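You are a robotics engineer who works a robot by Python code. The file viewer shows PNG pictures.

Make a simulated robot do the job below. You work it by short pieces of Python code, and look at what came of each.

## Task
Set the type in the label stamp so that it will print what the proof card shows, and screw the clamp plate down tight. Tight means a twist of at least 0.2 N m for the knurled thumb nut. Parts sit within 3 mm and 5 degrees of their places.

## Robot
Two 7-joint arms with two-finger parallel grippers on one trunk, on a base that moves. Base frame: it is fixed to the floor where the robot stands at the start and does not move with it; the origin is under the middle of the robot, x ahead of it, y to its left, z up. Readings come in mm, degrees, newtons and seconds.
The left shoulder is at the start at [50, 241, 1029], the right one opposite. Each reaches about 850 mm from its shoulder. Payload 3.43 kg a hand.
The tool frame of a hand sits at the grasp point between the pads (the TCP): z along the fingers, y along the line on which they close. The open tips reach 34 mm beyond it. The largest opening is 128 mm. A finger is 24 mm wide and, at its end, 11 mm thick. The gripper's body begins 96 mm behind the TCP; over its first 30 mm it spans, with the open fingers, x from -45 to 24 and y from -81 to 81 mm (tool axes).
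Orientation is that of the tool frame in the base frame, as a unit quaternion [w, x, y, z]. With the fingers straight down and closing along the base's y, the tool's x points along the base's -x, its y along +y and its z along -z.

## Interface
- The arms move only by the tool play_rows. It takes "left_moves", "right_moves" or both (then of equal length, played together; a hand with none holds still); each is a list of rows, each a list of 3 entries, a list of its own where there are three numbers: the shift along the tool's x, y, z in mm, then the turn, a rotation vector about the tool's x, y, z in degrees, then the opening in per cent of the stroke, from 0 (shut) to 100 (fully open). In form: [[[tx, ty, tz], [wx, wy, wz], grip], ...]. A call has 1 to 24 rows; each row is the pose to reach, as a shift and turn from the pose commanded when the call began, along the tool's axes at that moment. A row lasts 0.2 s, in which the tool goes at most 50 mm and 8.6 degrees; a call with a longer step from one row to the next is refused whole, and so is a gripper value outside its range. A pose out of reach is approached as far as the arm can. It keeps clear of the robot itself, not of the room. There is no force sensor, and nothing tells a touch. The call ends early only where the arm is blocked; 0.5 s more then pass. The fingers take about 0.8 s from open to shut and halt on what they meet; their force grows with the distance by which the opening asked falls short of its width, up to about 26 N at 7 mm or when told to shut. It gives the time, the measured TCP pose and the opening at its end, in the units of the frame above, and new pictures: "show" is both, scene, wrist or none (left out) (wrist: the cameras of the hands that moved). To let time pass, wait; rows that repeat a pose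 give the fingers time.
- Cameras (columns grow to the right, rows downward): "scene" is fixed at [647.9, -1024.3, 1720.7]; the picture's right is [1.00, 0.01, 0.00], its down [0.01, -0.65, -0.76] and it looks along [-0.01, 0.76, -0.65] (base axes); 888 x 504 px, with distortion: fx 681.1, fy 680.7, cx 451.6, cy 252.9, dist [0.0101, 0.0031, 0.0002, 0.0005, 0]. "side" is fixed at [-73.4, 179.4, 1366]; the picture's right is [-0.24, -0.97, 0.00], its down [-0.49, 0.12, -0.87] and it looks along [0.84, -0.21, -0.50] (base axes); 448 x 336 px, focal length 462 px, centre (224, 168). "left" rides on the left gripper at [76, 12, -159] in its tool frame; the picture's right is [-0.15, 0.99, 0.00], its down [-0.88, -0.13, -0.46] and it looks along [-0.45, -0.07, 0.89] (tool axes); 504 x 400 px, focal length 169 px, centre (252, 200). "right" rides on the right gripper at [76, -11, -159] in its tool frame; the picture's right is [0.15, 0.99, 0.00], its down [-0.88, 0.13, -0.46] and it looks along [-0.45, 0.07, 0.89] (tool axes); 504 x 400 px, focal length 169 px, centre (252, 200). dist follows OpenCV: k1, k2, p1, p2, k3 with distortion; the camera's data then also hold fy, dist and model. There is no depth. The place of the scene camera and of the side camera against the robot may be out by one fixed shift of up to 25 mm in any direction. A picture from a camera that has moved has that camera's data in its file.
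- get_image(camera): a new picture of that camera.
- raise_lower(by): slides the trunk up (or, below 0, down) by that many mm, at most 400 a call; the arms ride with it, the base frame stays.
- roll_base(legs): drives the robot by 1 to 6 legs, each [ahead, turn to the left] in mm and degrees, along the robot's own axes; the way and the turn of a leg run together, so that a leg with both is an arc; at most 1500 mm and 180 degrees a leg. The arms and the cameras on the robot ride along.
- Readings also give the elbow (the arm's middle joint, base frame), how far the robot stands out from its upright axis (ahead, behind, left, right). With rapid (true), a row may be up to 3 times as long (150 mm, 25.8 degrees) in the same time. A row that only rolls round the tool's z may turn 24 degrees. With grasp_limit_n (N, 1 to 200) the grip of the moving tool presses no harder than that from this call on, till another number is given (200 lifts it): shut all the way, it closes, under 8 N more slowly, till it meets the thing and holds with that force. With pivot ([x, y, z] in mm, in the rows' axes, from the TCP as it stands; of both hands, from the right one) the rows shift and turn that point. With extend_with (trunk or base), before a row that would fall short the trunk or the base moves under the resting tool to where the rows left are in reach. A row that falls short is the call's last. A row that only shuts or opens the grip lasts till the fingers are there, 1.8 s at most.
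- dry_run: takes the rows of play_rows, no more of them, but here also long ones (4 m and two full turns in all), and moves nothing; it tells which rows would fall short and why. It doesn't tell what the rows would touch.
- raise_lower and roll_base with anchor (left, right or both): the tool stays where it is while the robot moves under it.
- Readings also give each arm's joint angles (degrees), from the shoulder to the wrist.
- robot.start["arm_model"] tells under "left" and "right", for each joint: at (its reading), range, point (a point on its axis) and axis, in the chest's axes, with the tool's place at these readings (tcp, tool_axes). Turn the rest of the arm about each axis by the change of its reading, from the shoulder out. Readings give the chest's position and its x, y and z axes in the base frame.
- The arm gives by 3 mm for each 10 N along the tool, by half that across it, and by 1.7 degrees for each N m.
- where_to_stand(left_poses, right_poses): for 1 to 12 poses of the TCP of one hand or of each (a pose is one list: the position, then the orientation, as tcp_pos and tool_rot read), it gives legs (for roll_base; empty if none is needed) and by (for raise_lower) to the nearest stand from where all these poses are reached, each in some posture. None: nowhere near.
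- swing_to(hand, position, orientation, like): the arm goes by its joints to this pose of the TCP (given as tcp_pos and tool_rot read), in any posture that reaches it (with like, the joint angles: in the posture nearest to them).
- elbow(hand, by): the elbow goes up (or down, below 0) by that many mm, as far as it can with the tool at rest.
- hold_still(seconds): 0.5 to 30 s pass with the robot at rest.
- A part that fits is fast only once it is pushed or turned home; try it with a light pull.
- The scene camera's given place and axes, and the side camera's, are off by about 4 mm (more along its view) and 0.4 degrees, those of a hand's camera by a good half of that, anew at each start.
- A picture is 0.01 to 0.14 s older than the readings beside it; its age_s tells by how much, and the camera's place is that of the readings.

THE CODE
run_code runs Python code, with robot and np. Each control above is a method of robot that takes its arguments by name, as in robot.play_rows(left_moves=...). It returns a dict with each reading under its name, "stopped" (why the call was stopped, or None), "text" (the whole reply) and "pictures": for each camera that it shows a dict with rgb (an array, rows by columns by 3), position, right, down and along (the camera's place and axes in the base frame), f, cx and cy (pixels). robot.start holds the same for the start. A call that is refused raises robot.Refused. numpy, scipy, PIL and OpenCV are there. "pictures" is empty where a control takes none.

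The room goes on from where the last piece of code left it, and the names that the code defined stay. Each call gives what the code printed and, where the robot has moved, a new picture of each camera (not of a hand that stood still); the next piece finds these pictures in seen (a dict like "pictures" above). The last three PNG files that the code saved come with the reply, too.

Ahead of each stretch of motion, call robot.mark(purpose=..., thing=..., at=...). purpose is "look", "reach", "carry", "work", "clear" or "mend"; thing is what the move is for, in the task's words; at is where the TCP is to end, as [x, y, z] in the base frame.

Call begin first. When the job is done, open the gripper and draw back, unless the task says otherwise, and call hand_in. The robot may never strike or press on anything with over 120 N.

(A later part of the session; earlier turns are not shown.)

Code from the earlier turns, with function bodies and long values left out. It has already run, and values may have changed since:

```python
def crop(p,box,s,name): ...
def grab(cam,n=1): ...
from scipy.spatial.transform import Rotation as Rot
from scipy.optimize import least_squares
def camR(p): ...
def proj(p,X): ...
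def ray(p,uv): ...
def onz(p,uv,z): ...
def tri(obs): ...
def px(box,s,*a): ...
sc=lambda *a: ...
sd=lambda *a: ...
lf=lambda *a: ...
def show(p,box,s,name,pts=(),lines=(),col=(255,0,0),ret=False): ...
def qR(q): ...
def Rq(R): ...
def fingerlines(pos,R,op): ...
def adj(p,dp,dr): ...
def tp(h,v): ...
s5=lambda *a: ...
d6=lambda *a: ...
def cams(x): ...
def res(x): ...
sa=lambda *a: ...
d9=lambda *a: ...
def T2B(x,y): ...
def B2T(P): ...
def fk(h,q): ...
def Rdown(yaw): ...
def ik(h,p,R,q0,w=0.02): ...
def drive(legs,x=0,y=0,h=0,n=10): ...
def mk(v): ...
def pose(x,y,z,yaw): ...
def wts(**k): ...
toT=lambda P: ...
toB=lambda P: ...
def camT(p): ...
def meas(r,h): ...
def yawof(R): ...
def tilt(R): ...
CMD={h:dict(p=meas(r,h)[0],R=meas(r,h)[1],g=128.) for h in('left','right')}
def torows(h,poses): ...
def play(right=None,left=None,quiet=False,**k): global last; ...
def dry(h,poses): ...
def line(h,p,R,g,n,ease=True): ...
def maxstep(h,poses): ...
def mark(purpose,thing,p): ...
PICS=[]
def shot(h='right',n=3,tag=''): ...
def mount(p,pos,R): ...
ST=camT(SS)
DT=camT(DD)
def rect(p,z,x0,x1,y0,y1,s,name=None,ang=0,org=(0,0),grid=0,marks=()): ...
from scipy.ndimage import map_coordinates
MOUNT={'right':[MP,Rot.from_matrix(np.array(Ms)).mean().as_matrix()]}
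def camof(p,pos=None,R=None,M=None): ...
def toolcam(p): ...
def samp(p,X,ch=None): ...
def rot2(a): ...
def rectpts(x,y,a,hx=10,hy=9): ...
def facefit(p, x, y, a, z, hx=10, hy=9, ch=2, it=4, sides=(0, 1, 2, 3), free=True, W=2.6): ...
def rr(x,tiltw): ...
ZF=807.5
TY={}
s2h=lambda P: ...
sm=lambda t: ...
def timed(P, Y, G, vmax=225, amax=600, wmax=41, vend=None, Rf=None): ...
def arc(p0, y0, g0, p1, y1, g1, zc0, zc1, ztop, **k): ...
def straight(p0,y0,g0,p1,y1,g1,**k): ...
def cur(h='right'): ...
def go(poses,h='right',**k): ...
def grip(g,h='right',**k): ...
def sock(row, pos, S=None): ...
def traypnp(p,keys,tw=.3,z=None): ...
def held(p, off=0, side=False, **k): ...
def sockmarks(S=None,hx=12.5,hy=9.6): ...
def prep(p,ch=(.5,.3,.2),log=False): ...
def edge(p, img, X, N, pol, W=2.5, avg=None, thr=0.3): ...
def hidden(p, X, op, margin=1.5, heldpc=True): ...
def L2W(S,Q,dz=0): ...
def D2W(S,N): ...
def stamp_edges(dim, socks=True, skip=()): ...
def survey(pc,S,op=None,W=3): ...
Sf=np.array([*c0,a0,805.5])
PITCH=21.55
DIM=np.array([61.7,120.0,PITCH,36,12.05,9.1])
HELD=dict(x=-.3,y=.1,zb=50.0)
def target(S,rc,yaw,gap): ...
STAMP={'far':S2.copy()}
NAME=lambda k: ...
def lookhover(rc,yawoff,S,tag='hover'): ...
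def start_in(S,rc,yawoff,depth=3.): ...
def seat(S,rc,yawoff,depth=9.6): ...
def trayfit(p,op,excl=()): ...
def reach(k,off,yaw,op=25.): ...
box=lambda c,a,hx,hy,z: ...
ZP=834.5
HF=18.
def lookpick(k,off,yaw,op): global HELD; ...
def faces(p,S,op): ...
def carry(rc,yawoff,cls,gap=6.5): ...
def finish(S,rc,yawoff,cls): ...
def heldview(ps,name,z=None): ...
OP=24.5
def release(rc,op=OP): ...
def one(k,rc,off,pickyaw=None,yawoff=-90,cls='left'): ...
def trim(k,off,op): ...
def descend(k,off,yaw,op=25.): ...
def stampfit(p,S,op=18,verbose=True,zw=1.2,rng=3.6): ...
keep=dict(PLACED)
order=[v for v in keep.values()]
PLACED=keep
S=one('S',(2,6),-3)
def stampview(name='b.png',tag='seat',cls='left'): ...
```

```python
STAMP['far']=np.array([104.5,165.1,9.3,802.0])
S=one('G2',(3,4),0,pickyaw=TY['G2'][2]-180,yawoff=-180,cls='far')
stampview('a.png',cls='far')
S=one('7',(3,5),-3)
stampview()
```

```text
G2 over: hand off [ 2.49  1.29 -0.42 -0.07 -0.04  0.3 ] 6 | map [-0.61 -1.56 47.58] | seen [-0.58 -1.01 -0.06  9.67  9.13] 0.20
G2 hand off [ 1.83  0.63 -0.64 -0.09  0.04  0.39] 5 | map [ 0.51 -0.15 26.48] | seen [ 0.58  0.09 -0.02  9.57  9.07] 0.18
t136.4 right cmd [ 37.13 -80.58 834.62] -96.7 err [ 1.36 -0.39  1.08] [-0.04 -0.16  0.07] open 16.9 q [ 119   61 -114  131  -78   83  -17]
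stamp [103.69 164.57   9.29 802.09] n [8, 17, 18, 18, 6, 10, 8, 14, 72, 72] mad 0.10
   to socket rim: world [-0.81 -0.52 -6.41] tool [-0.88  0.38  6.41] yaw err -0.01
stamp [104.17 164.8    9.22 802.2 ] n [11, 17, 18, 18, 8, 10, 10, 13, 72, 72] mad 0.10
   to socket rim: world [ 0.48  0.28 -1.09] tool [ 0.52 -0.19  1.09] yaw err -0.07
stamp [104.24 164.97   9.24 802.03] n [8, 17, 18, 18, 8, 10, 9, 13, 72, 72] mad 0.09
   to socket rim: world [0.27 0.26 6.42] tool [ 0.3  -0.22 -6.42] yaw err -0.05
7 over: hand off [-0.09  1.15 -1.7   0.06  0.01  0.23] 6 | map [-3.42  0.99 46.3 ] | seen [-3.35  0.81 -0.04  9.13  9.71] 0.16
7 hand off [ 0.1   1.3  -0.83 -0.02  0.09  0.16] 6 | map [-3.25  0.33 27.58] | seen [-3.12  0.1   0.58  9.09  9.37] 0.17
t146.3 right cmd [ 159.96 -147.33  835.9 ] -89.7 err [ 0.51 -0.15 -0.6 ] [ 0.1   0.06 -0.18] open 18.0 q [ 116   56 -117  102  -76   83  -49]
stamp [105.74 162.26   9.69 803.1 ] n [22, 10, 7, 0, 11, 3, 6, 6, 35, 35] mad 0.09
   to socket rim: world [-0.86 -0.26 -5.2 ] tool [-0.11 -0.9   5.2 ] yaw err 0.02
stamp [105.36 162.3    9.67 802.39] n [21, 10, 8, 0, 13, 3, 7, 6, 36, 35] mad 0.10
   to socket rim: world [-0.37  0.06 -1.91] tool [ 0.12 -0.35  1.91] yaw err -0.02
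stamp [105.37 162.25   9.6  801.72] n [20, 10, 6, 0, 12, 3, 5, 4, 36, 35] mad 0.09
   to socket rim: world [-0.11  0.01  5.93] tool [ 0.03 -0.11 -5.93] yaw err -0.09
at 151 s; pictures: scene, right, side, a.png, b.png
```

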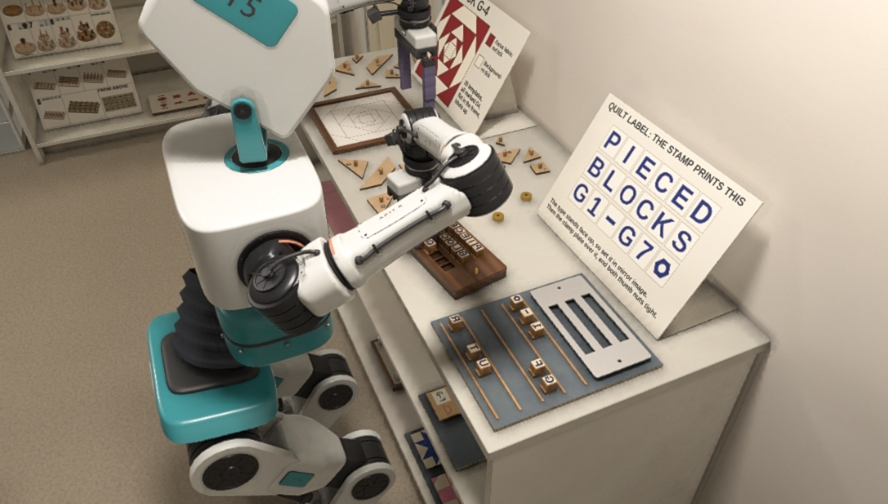

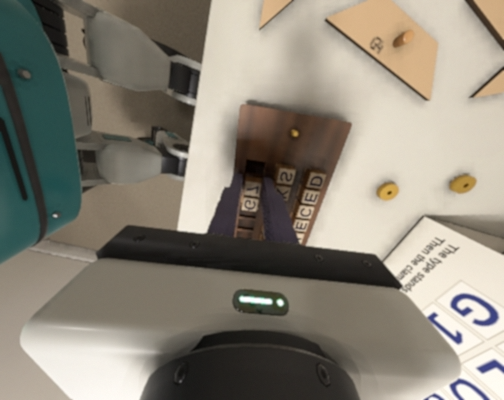

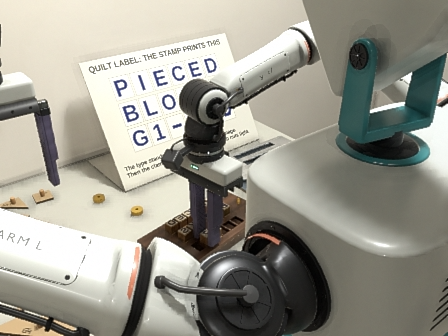

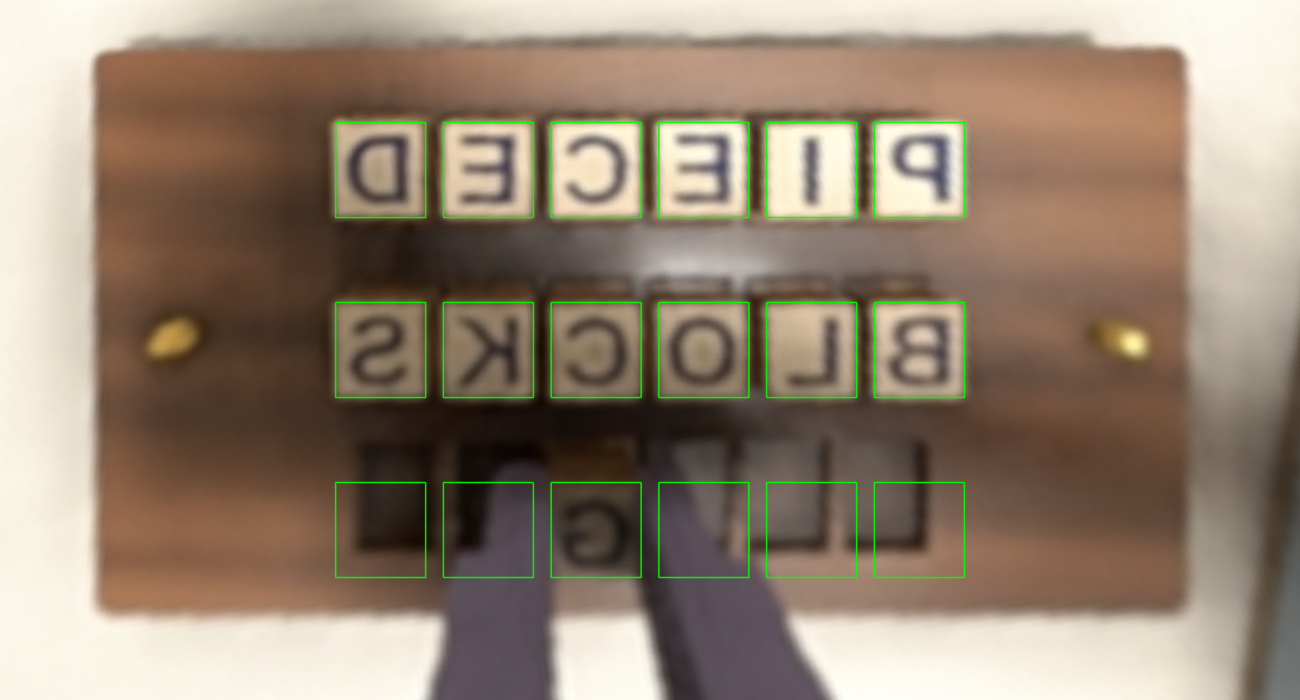

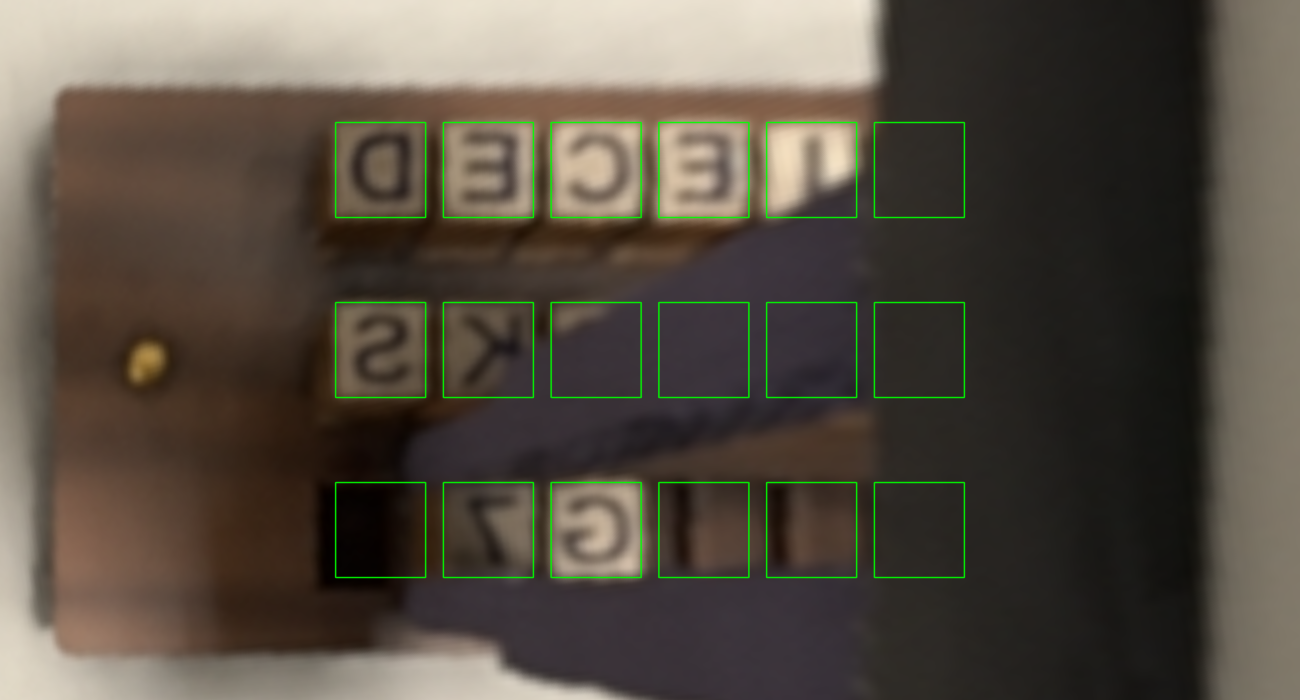

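```python
S=one('hex',(3,6),-3)
stampview('a.png')
S=one('-',(3,3),3)
stampview()
```

```text
hex over: hand off [ 0.68 -0.01  0.6  -0.1   0.18  0.24] 4 | map [-2.11  0.37 48.6 ] | seen [-1.75  0.46 -1.05  9.18  9.51] 0.28
hex hand off [ 0.81  1.07 -0.24 -0.03  0.05  0.34] 2 | map [-4.13 -0.17 25.86] | seen [-3.68 -0.36 -0.29  9.46  9.16] 0.31
t155.0 right cmd [159.05 -32.22 833.6 ] -89.7 err [ 0.18 -0.76  0.8 ] [-0.06  0.1  -0.02] open 18.0 q [ 114   40 -113  102  -74   79  -33]
stamp [105.46 161.66   9.53 802.28] n [19, 7, 0, 0, 3, 0, 0, 4, 26, 28] mad 0.09
   to socket rim: world [-0.41 -0.64 -6.02] tool [-0.57 -0.51  6.02] yaw err -0.13
stamp [105.49 162.08   9.43 802.61] n [18, 7, 0, 0, 5, 0, 0, 2, 27, 28] mad 0.08
   to socket rim: world [ 0.12  0.5  -0.87] tool [0.47 0.2  0.87] yaw err -0.10
stamp [105.23 162.16   9.44 801.67] n [18, 7, 0, 0, 2, 0, 1, 2, 27, 27] mad 0.07
   to socket rim: world [-0.21  0.27  5.66] tool [ 0.31 -0.16 -5.66] yaw err -0.10
- over: hand off [ 0.59  0.34 -0.06  0.1   0.02  0.44] 4 | map [ 3.37  0.35 47.95] | seen [ 3.51  0.2  -0.07  9.09  9.75] 0.19
- hand off [ 0.09  1.38 -1.21  0.04  0.1   0.37] 3 | map [ 2.04  0.8  25.54] | seen [2.13 0.41 0.32 9.2  9.33] 0.21
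t163.5 right cmd [159.12 -76.73 834.26] -89.7 err [ 0.68 -0.39 -0.46] [ 0.06 -0.1   0.14] open 18.2 q [ 115   46 -115  103  -75   80  -39]
stamp [107.41 160.8    9.45 803.46] n [27, 15, 18, 0, 1, 0, 3, 3, 75, 73] mad 0.08
   to socket rim: world [ 1.65 -1.38 -4.84] tool [-1.64  1.4   4.84] yaw err -0.09
stamp [107.44 161.5    9.37 802.81] n [27, 16, 18, 0, 1, 0, 0, 3, 75, 74] mad 0.09
   to socket rim: world [ 0.01  0.75 -1.85] tool [0.74 0.13 1.85] yaw err -0.09
stamp [106.97 161.5    9.38 802.54] n [26, 15, 18, 0, 2, 0, 0, 5, 75, 73] mad 0.08
   to socket rim: world [-0.47  0.3   6.33] tool [ 0.37 -0.41 -6.33] yaw err -0.08
at 168 s; pictures: scene, right, side, a.png, b.png
```

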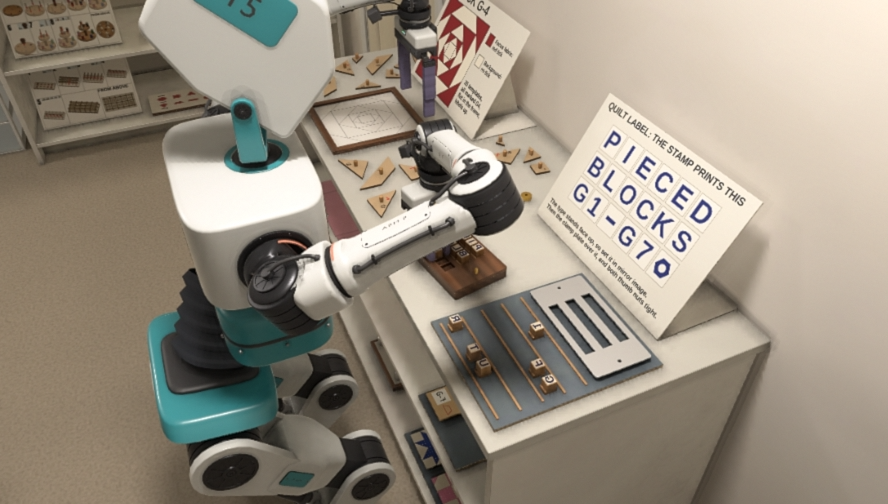

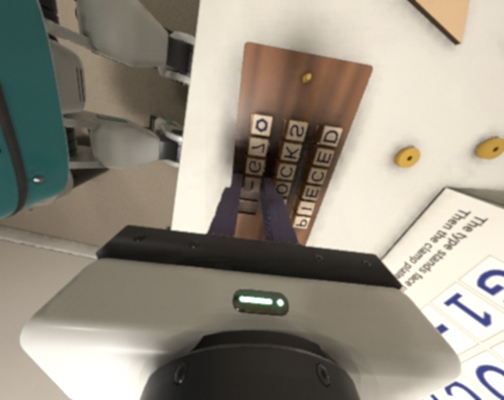

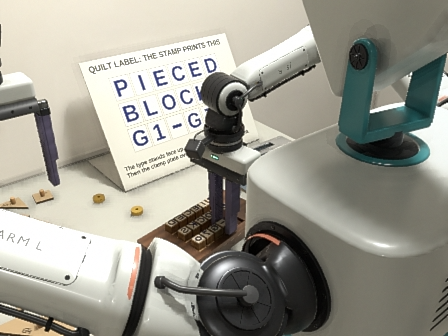

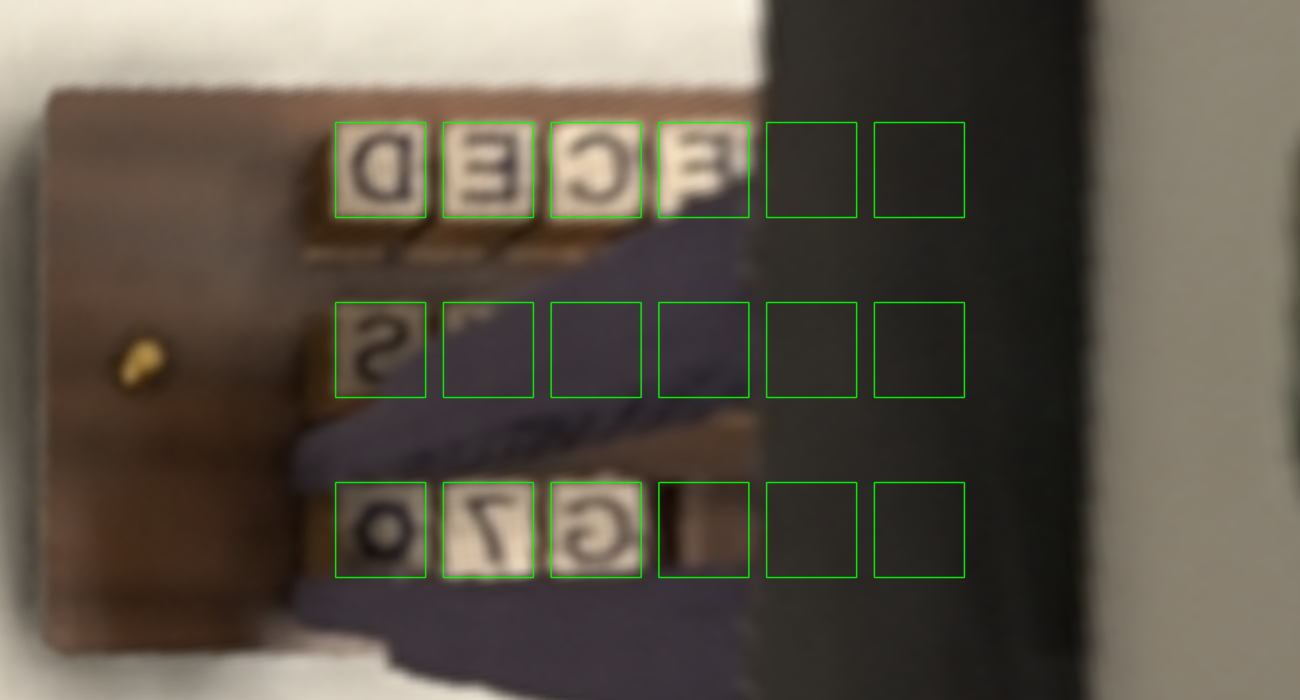

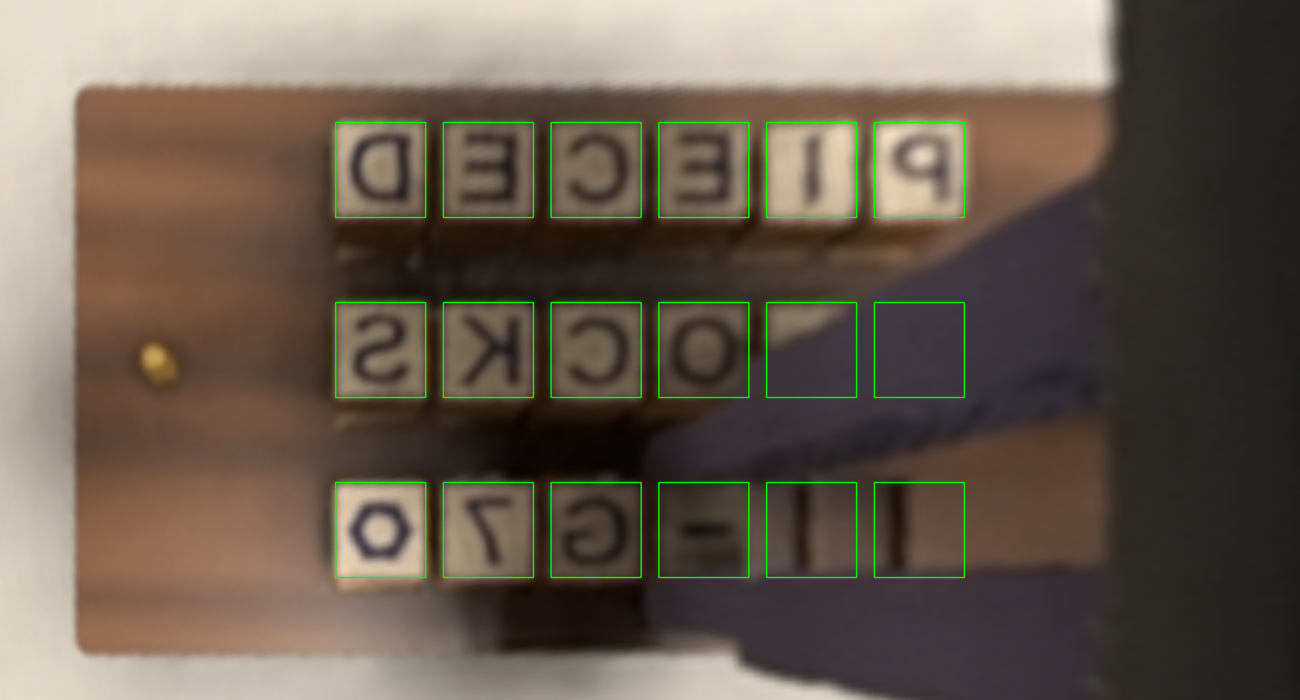

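```python
S=one('1',(3,2),3)
S=one('G1',(3,1),3)
p=shot(tag='rel G1'); stampview(tag='rel G1')
q=[q for q in PICS if q['tag']=='over G1'][-1]; crop(q,(250,30,504,250),5,'a.png')
```

```text
1 over: hand off [ 0.6   1.74 -0.66  0.29  0.13  0.46] 3 | map [ 1.82  0.41 47.35] | seen [1.6  0.63 0.5  9.02 9.59] 0.20
1 hand off [ 1.13  1.3  -0.73  0.15  0.11  0.42] 3 | map [ 3.41 -0.53 26.64] | seen [ 3.27 -0.65 -0.1   8.9   9.25] 0.15
t172.1 right cmd [ 159.65 -116.07  834.86] -89.7 err [ 0.38  1.01 -0.26] [ 0.19  0.12 -0.18] open 17.6 q [ 116   52 -117  102  -75   81  -44]
stamp [107.06 162.88   9.55 801.96] n [28, 17, 18, 5, 0, 0, 0, 0, 90, 89] mad 0.08
   to socket rim: world [ 0.53  0.96 -6.34] tool [0.86 0.68 6.34] yaw err 0.09
stamp [107.26 162.69   9.66 802.22] n [28, 16, 18, 5, 0, 0, 0, 0, 89, 86] mad 0.09
   to socket rim: world [ 0.28 -0.25 -0.94] tool [-0.29  0.23  0.94] yaw err 0.11
stamp [107.22 162.07   9.37 801.42] n [28, 17, 18, 5, 0, 0, 0, 0, 88, 85] mad 0.07
   to socket rim: world [-0.12 -0.56  5.8 ] tool [-0.54 -0.21 -5.8 ] yaw err -0.18
G1 over: hand off [1.07 0.05 0.06 0.02 0.01 0.43] 3 | map [ 3.74 -0.14 48.06] | seen [ 3.7  -0.16  0.07  9.28  9.65] 0.20
G1 hand off [ 0.68  1.43 -1.8   0.03  0.02  0.32] 3 | map [ 1.86  0.41 24.84] | seen [1.87 0.01 1.1  9.18 9.45] 0.26
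t181.1 right cmd [ 117.75 -228.84  834.14] -89.7 err [0.3  0.48 0.46] [ 0.    0.   -0.02] open 18.0 q [ 122   71 -120  107  -81   87  -58]
stamp [108.34 161.97   9.4  802.37] n [28, 18, 6, 6, 0, 0, 0, 0, 99, 97] mad 0.07
   to socket rim: world [ 1.25 -0.23 -5.93] tool [-0.44  1.19  5.93] yaw err -0.16
stamp [107.61 162.05   9.25 802.4 ] n [28, 18, 2, 6, 0, 0, 0, 0, 100, 97] mad 0.08
   to socket rim: world [-0.88  0.14 -1.17] tool [ 0.29 -0.84  1.17] yaw err -0.15
stamp [107.31 161.85   9.19 802.01] n [28, 16, 0, 6, 0, 0, 0, 0, 99, 97] mad 0.08
   to socket rim: world [-0.72 -0.11  6.22] tool [ 0.01 -0.72 -6.22] yaw err -0.21
at 186 s; pictures: scene, right, side, b.png, a.png
```

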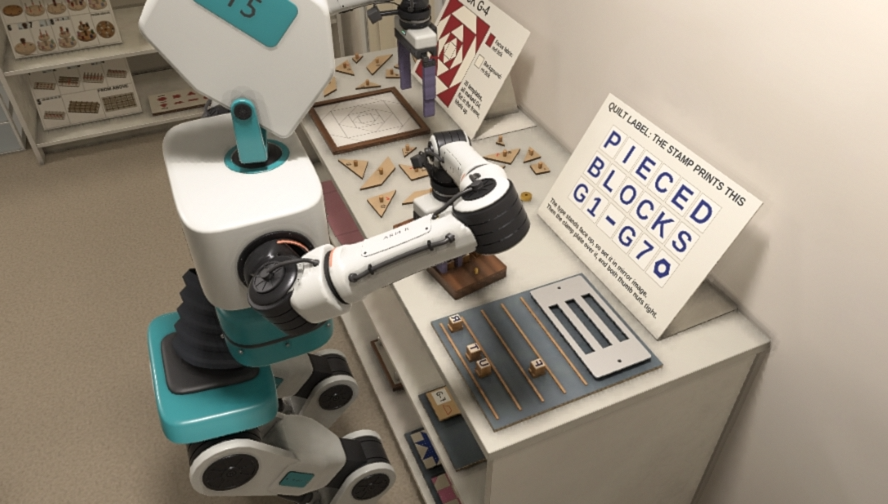

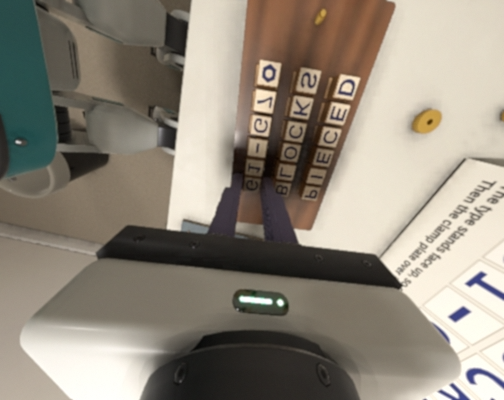

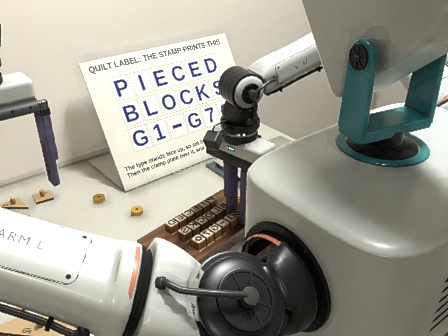

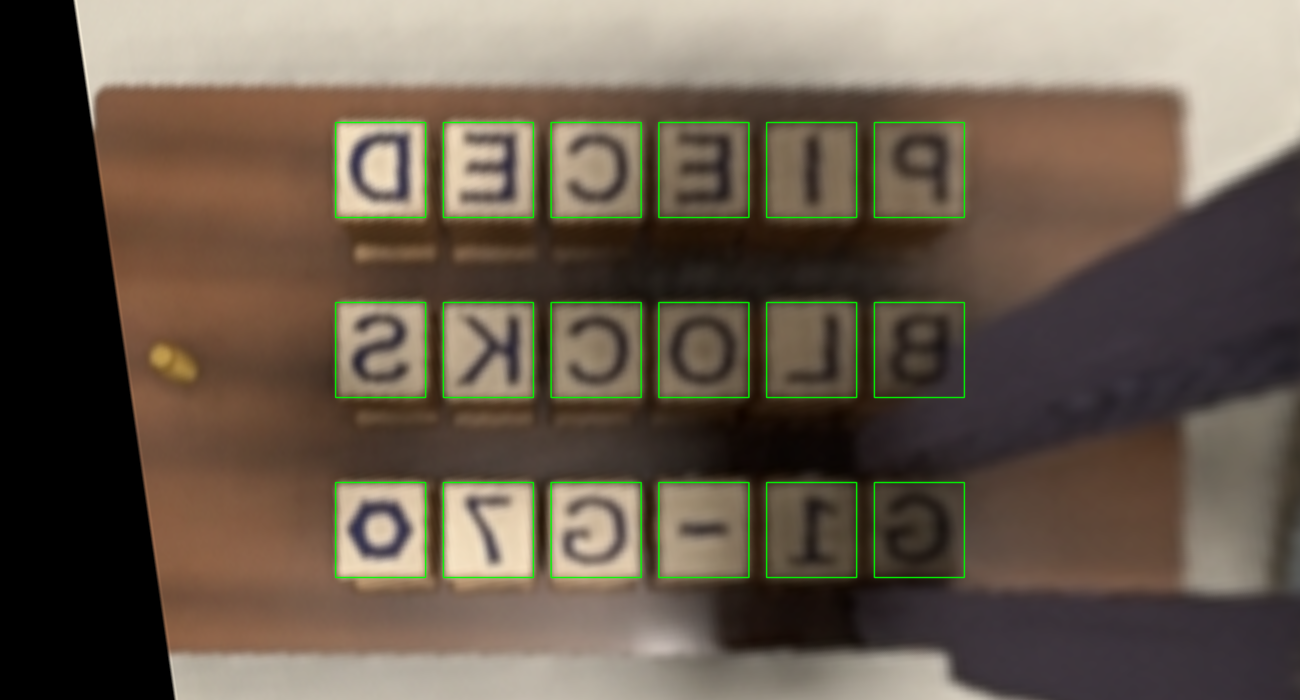

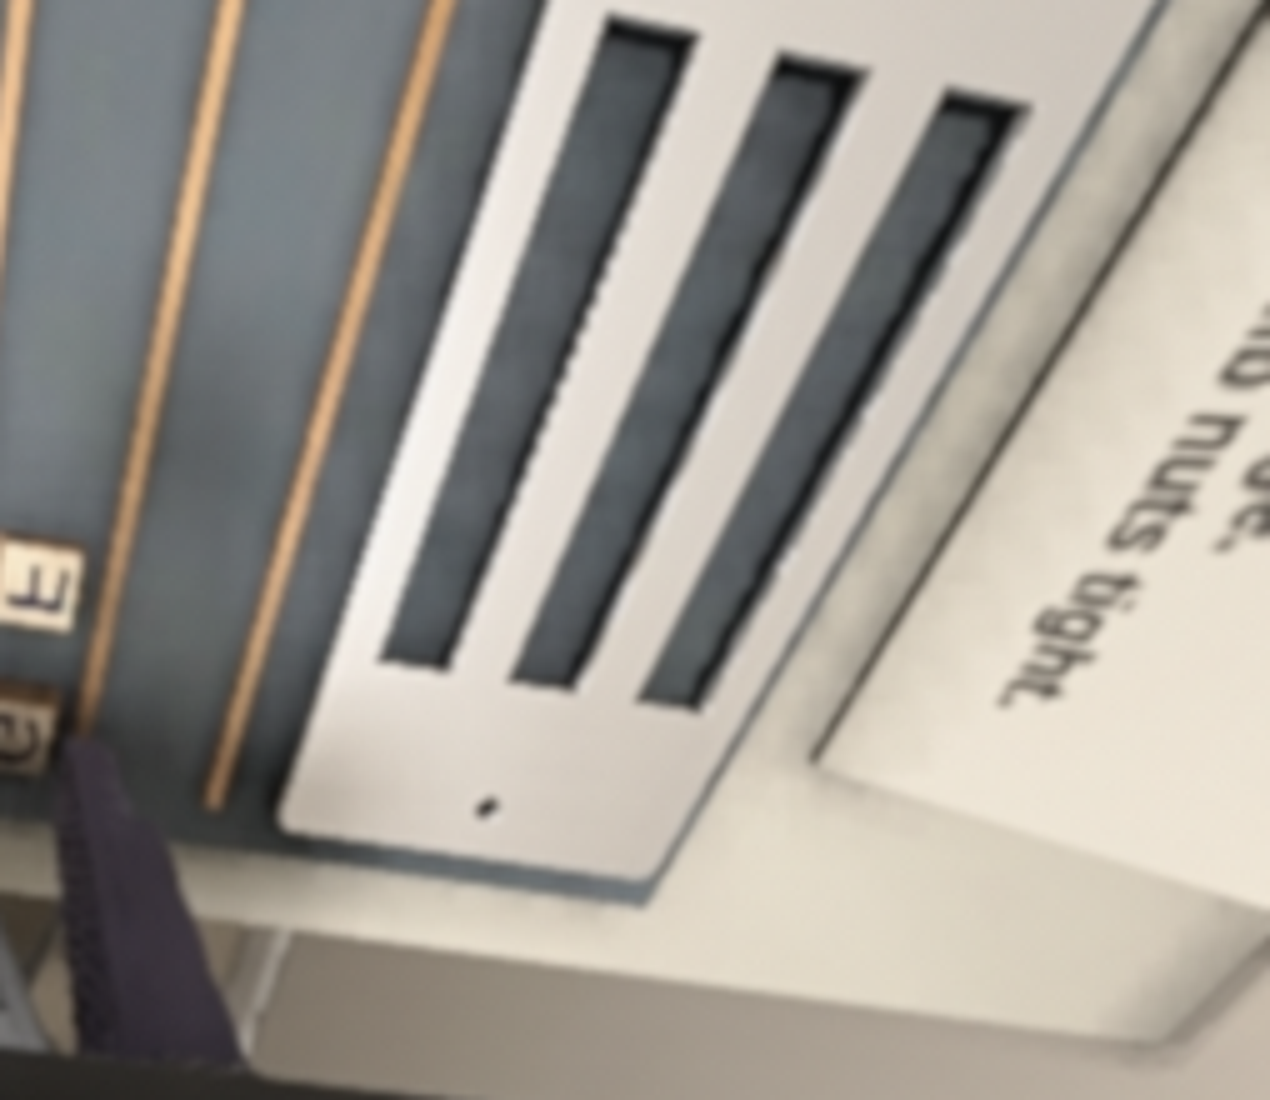

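```python
M0=[MOUNT['right'][0].copy(),MOUNT['right'][1].copy()]
PB=[q for q in PICS if len(q.get('obs',{}))>=3]; print(len(PB))
def mk_mount(x): return [M0[0]+np.array([x[0],x[1],-6.2]),M0[1]@Rot.from_rotvec(np.radians(x[2:5])).as_matrix().T]
def rr(x):
    M=mk_mount(x); r=[x[2:5]/.3]
    for i,q in enumerate(PB):
        e=x[9+6*i:15+6*i]; c=camof(q,q['cmd']['p']+e[:3],Rot.from_rotvec(np.radians(e[3:])).as_matrix()@q['cmd']['R'],M)
        ks=list(q['obs']); XY=np.array([TY[k][:2] for k in ks])@rot2(x[8]).T+x[5:7]
        r+=[((proj(c,np.c_[XY,np.full(len(ks),x[7])])-np.array([q['obs'][k] for k in ks]))/.15).ravel(),e[:3]/.7,e[3:]/.15]
    return np.concatenate(r)
x0=np.zeros(9+6*len(PB)); x0[7]=813.7
s=least_squares(rr,x0,loss='soft_l1'); print(s.x[:9],np.sqrt(np.diag(np.linalg.inv(s.jac.T@s.jac)))[:9],np.std(s.x[9:].reshape(-1,6),0))
BA=s.x.copy(); M1=mk_mount(BA); print(M1[0])
# where the old camera frame saw a held piece's centre (y=0.1) in the new frame
uv=proj(camof(PB[0],np.zeros(3),np.eye(3),M0),[0,.1,27]); print(onz(camof(PB[0],np.zeros(3),np.eye(3),M1),uv,20.8))
```

```text
27
[  2.21   0.65   0.1    0.13  -0.14  -0.01   1.92 814.18  -0.19] [0.31 0.34 0.06 0.05 0.12 0.41 0.28 0.19 0.11] [0.61 0.49 0.54 0.1  0.06 0.13]
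[  78.51  -11.15 -165.5 ]
[ 2.76  0.6  20.8 ]
at 186 s; pictures: none, as the robot has not moved
```

```python
M1[0][1]=-11.6; MOUNT['right']=M1; ZF=814.2
for k in TY: TY[k]=np.r_[rot2(BA[8])@TY[k][:2]+BA[5:7],TY[k][2]+BA[8]]
for i,q in enumerate(PB):
    e=BA[9+6*i:15+6*i]; q['best']=camof(q,q['cmd']['p']+e[:3],Rot.from_rotvec(np.radians(e[3:])).as_matrix()@q['cmd']['R'],mk_mount(BA))
Sn=stampfit(PICS[-1],[107,163.5,9.3,808.6],op=24.5)
PD=np.array([58.,116.,10.,64.])   # plate half sizes, slot half sizes
def plate_edges(PD=PD):
    E=[]
    def side(c,n,h,l,m,k,sg):
        n=np.array(n,float); t=np.array([-n[1],n[0]])
        for s_ in np.linspace(-l,l,m): E.append([*(np.array(c)+n*h+s_*t),*(n*sg),k,c[0]/36])
    for n,h,l,m,k in[((1,0),PD[0],108,28,0),((-1,0),PD[0],108,28,1),((0,1),PD[1],50,14,2),((0,-1),PD[1],50,14,3)]: side((0,0),n,h,l,m,k,1)
    for cx_ in(36,0,-36):
        for n,h,l,m,k in[((1,0),PD[2],58,16,4),((-1,0),PD[2],58,16,5),((0,1),PD[3],6,4,6),((0,-1),PD[3],6,4,7)]: side((cx_,0),n,h,l,m,k,-1)
    return np.array(E)   # normals point from the metal into the air
views=[q for q in PB if q['tag'] in('over G1','over 1','over B','at B','over C1','over 7','over -','over K','over P','over E2','over L')]
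PL=np.array([256.5,-128,.2,800.]); E=plate_edges()
for it,W in enumerate((4,2.5,2)):
    O=[]
    for q in views:
        pc=q['best']; X=L2W(PL,E[:,:2]); N=D2W(PL,E[:,2:4]); d,m=edge(pc,prep(pc),X,N,-1,W=W); ok=(m>10)&~hidden(pc,X,25,heldpc=False)
        O.append((pc,proj(pc,X+N*d[:,None])[ok],E[ok],((pc['position']-X)*N).sum(1)[ok]))
    def rr(v):
        r=[]
        for pc,uv,e,ins in O:
            Lc=(onz(pc,uv,v[3])[:,:2]-v[:2])@rot2(v[2]); r.append((((Lc-e[:,:2])*e[:,2:4]).sum(1)-v[4+(e[:,4]//2).astype(int)])/.25)
        return np.concatenate(r)
    s=least_squares(rr,np.r_[PL,0,0,0,0],loss='soft_l1'); PL=s.x[:4]; print(s.x,np.median(np.abs(s.fun))*.25)
q=[q for q in views if q['tag']=='over G1'][0]; a=rect(q['best'],PL[3],-70,70,-130,130,5,'a.png',ang=PL[2],org=PL[:2],grid=10); print(q['best']['position'])
q=[q for q in PB if q['tag']=='over S'][0] ; q=[q for q in PICS if q['tag']=='hover G2'][0]; q=camof(q); rect(q,PL[3],-70,70,-130,130,5,'b.png',ang=PL[2],org=PL[:2],grid=10); print(q['position'])
show(ST,(520,265,670,390),8,'c.png')
```

```text
stamp [106.19 164.52   9.63 807.95] n [28, 17, 0, 7, 0, 0, 0, 0, 105, 102] mad 0.08
[ 255.99 -128.63    0.08  800.39    0.21   -0.44    0.57   -0.02] 0.22808158059553107
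[ 255.94 -128.63    0.08  800.5     0.19   -0.48    0.55    0.01] 0.21996153017110553
[ 255.9  -128.63    0.08  800.58    0.17   -0.51    0.53    0.03] 0.21029903400374628
[ 106.12 -152.07 1021.35]
[ 142.27  194.06 1024.48]
at 186 s; pictures: a.png, b.png, c.png
```

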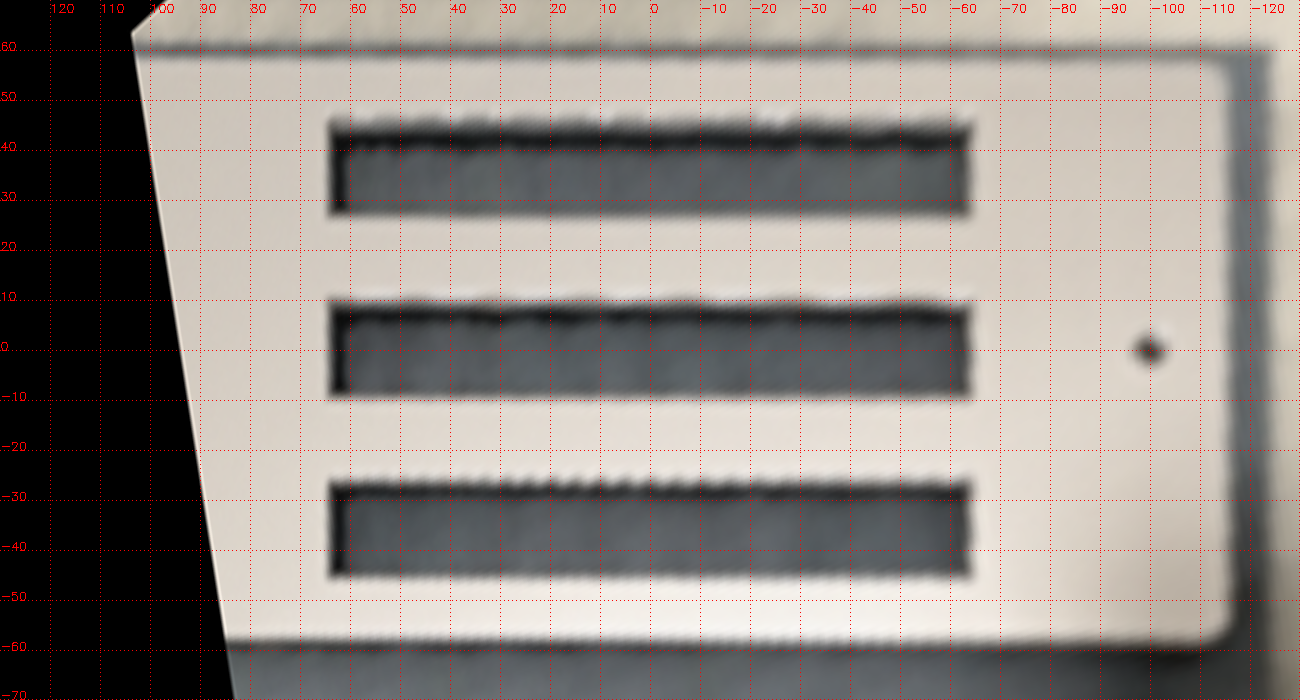

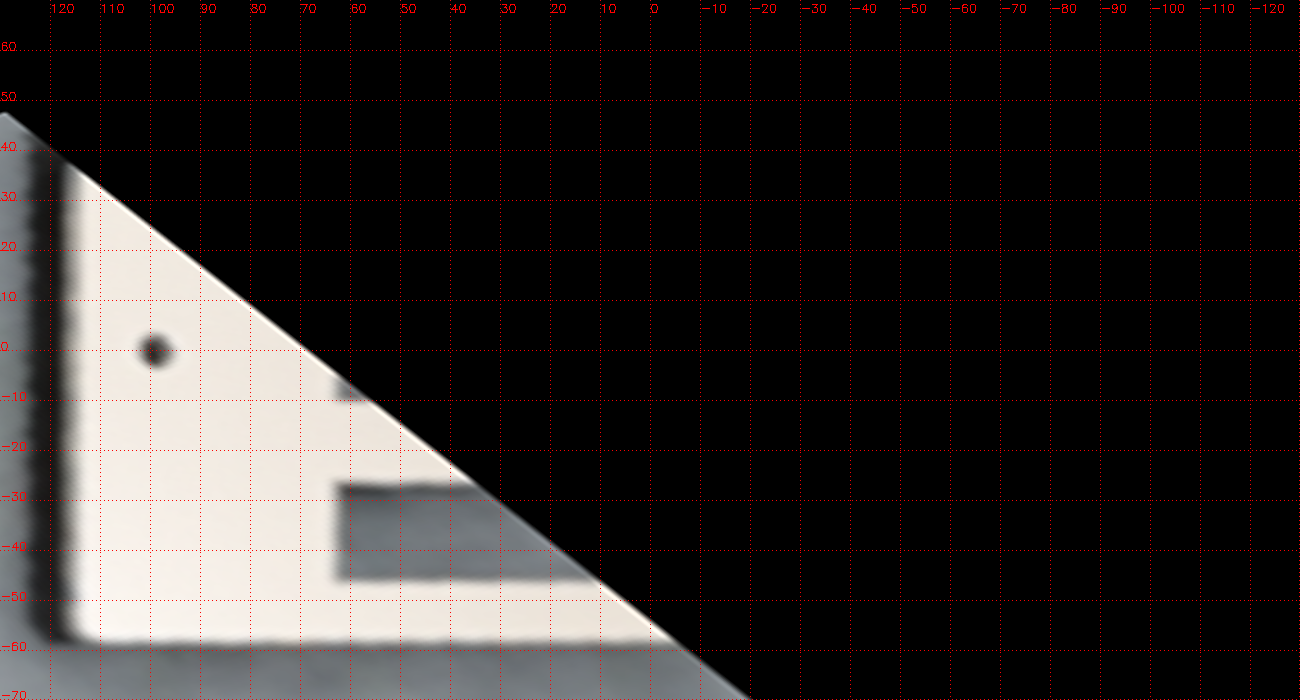

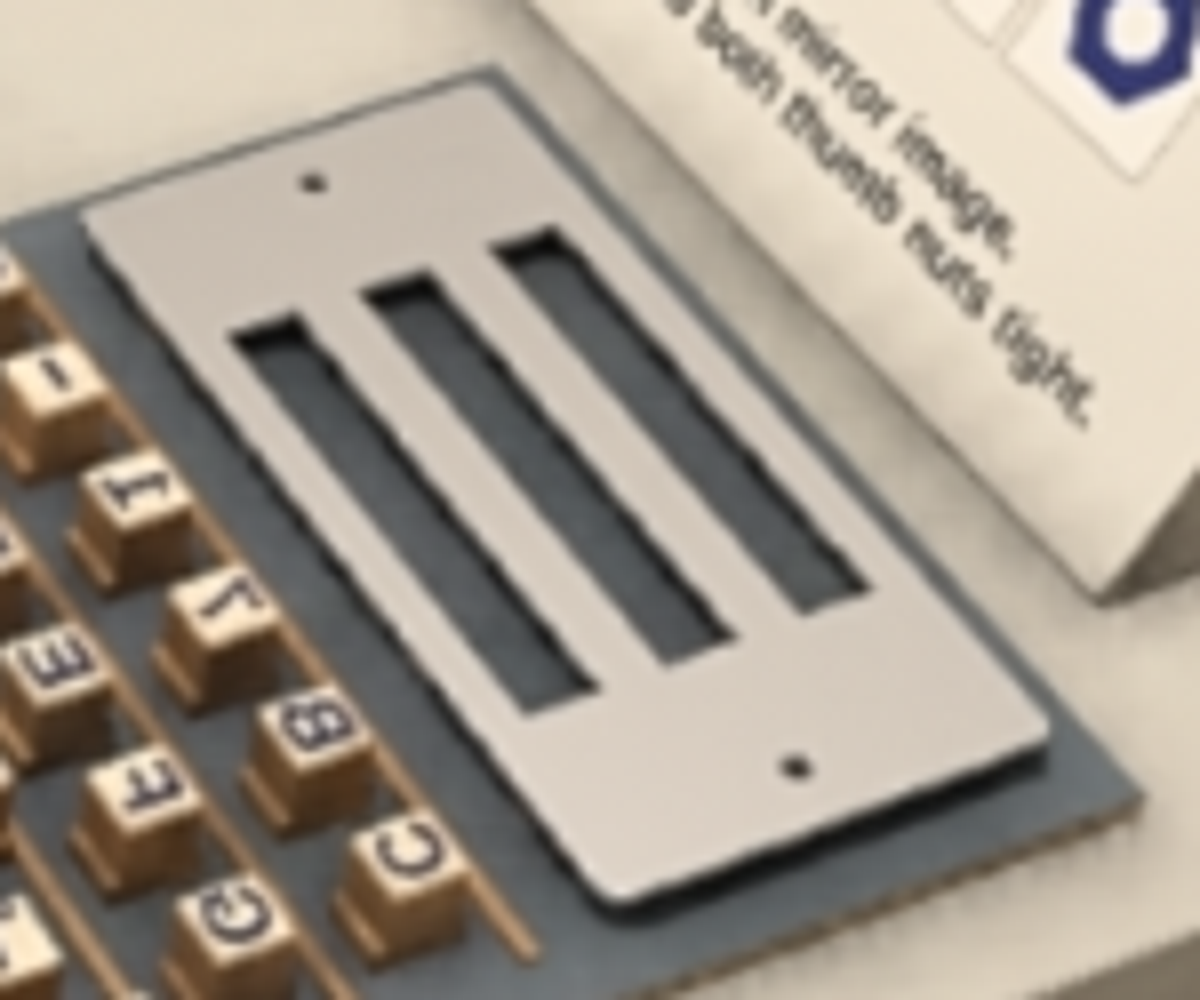

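```python
PD=np.array([58.15,115.6,9.45,64.])
def platefit(p,PLi,op,cam=None,verbose=True,tiltfree=False,W0=4):
    pc=camof(p) if cam is None else cam; E=plate_edges(PD); img=prep(pc); v=np.array(PLi,float); z0=v[3]
    for W in(W0,2.2,1.8):
        X=L2W(v,E[:,:2]); N=D2W(v,E[:,2:4]); d,m=edge(pc,img,X,N,-1,W=W,avg=np.cross([0,0,1],N)*1.5); ok=(m>8)&~hidden(pc,X,op,heldpc=False)
        uv=proj(pc,X+N*d[:,None]); ins=((pc['position']-X)*N).sum(1); w=np.where(ins>15,.4,1)
        def rr(u):
            Lc=(onz(pc,uv[ok],u[3])[:,:2]-u[:2])@rot2(u[2]); return np.r_[((Lc-E[ok,:2])*E[ok,2:4]).sum(1)*w[ok]/.2,(u[3]-z0)/1.]
        s=least_squares(rr,v,loss='soft_l1'); v=s.x
    if verbose: print('plate',v,[int((ok&(E[:,4]==k)).sum()) for k in range(8)],'mad %.2f'%(np.median(np.abs(s.fun))*.2))
    return v
def platemarks(v): return [rectpts(*v[:3],PD[0],PD[1])]+[rectpts(*(v[:2]+rot2(v[2])@np.array([c,0])),v[2],PD[2],PD[3]) for c in(36,0,-36)]
REF=PICS[-1]; SREF=Sn.copy()
ZPL=PL[3]-6+34; yaw=PL[2]-90
mark('reach','clamp plate',(*PL[:2],ZPL))
P=arc(*cur(),(*PL[:2],ZPL+20),yaw,128,870,856,880,vend=400); print(len(P),maxstep('right',P),dry('right',P+[(np.r_[PL[:2],ZPL],Rdown(yaw),128)]))
go(P); p=shot(tag='over plate'); v=platefit(p,PL,128)
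rect(camof(p),v[3],-85,85,-130,130,5,'a.png',ang=v[2],org=v[:2],marks=platemarks(v))
Sx=ST|{'rgb':grab('scene',4)['rgb']}; Dx=DT|{'rgb':grab('side',4)['rgb']}
for r_ in(1,2,3):
    out=[]
    for c_ in range(1,7):
        o=[]
        for cam in(Sx,Dx):
            u,e=facefit(cam,*sock(r_,c_,Sf),Sf[2],823.,hx=9.5,W=3,free=False); o.append((cam,proj(cam,[u[0],u[1],823.])))
        out.append(tri(o)[0][2])
    print(np.array(out))
show(Dx,(140,185,250,255),10,'b.png')
```

```text
10 (np.float64(42.05606676768196), np.float64(1.3578806085535347)) every row is in reach
t188.3 right cmd [ 255.9  -128.63  848.58] -89.9 err [-0.57 -0.48 -0.98] [ 0.16 -0.03  0.23] open 127.5 q [ 111   39 -116   74  -71   83  -60]
plate [ 256.86 -128.76   -0.04  800.91] [26, 26, 14, 0, 48, 48, 12, 12] mad 0.12
[822.9  822.94 823.05 823.11 823.03 823.23]
[823.14 823.1  823.03 823.18 823.21 823.43]
[823.19 823.15 823.17 823.1  823.39 823.69]
at 188 s; pictures: scene, right, side, a.png, b.png
```

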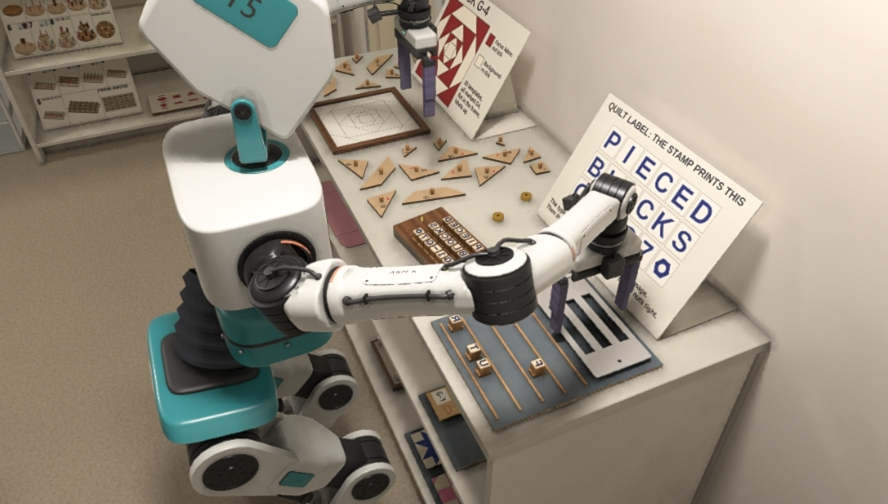

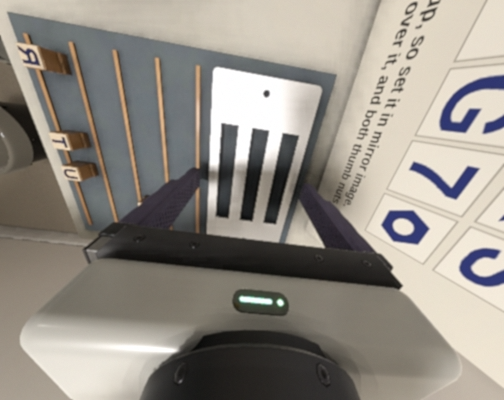

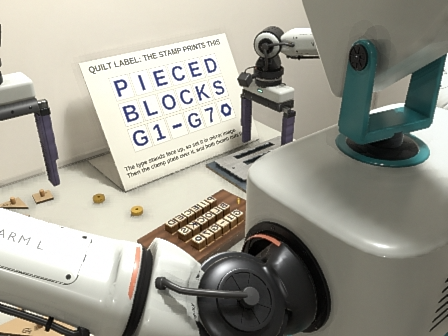

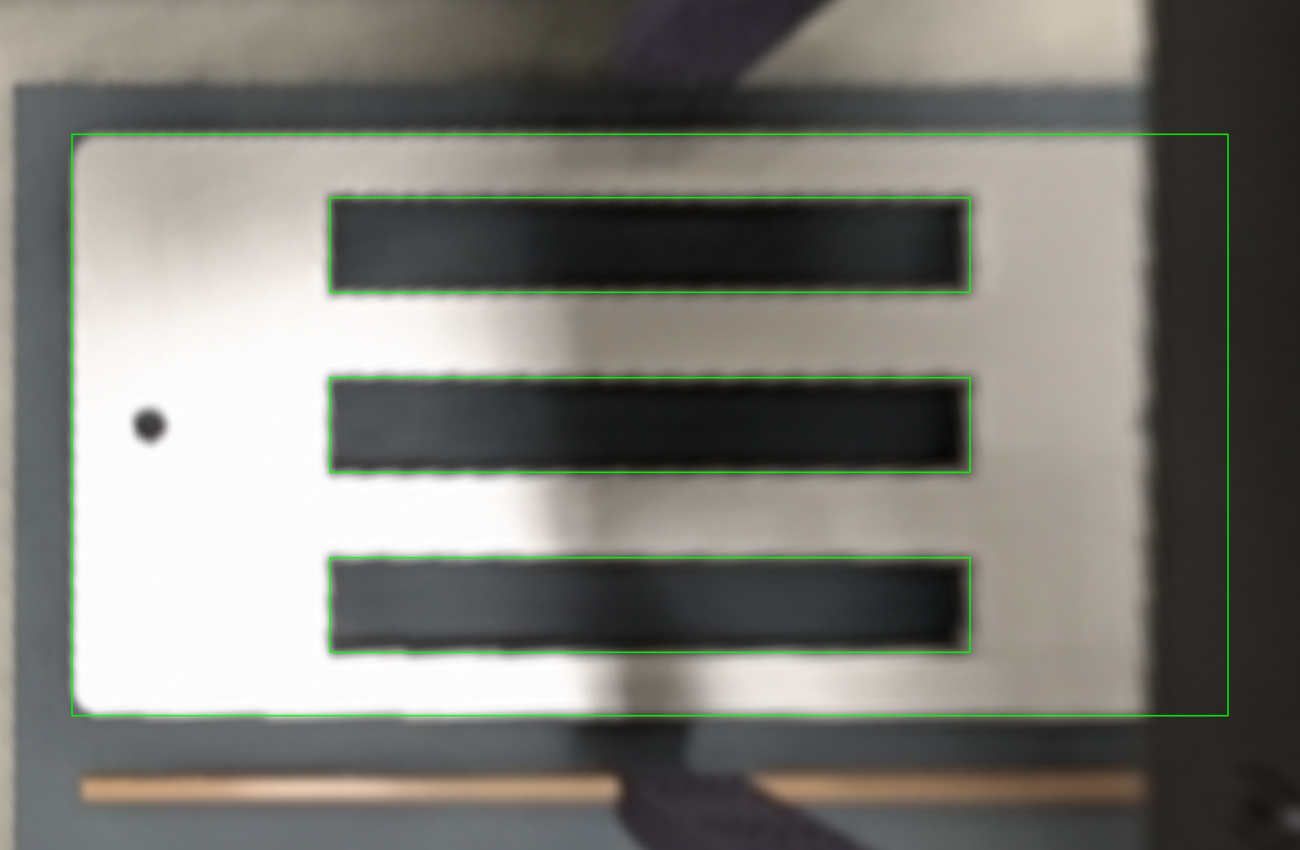

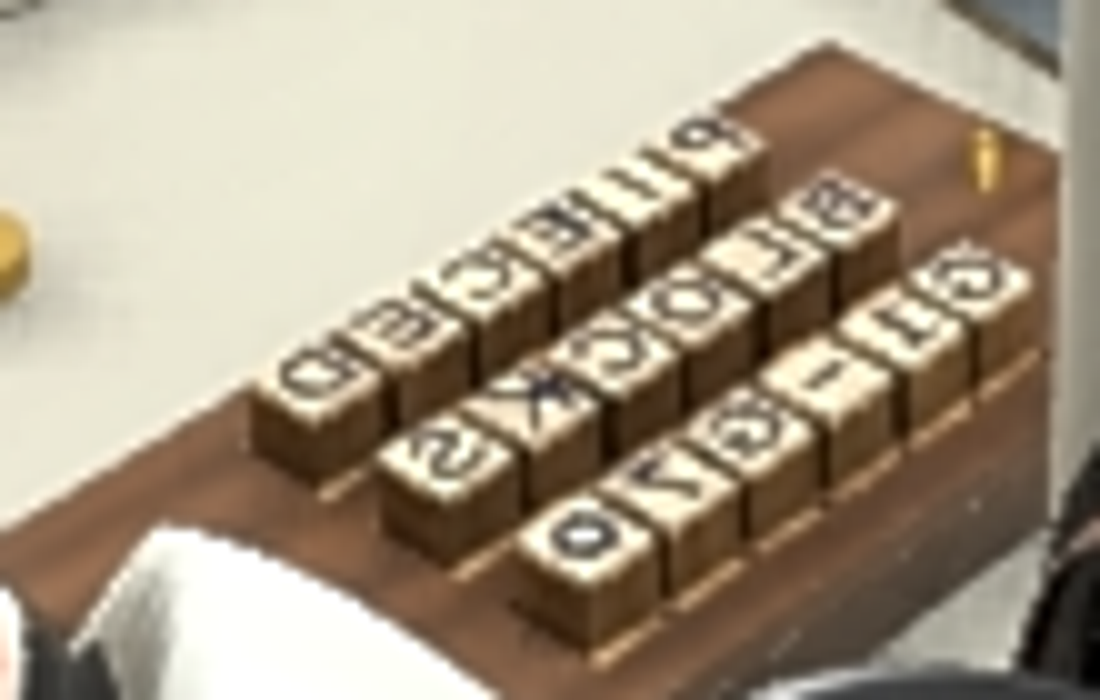

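```python
t=np.r_[v[:2],v[3]-6.8+34]; yaw=v[2]-90
go(straight(*cur(),t,yaw,128,vmax=80,amax=250))
p=shot(tag='at plate'); v=platefit(p,v,128); print(CMD['right']['R'].T@(np.r_[v[:2],v[3]]-CMD['right']['p']))
Sx=ST|{'rgb':grab('scene',4)['rgb']}; show(Sx,(535,290,645,360),11,'a.png',lines=fingerlines(CMD['right']['p']+[0,0,-3.4],CMD['right']['R'],128))
```

```text
t189.2 right cmd [ 256.86 -128.76  828.11] -90.0 err [-0.44  0.36 -0.41] [0.   0.   0.34] open 127.5 q [ 109   39 -116   75  -72   81  -59]
plate [ 255.68 -128.39   -0.12  800.54] [24, 24, 14, 0, 48, 48, 12, 12] mad 0.12
[ 0.36 -1.18 27.57]
at 189 s; pictures: scene, right, side, a.png
```

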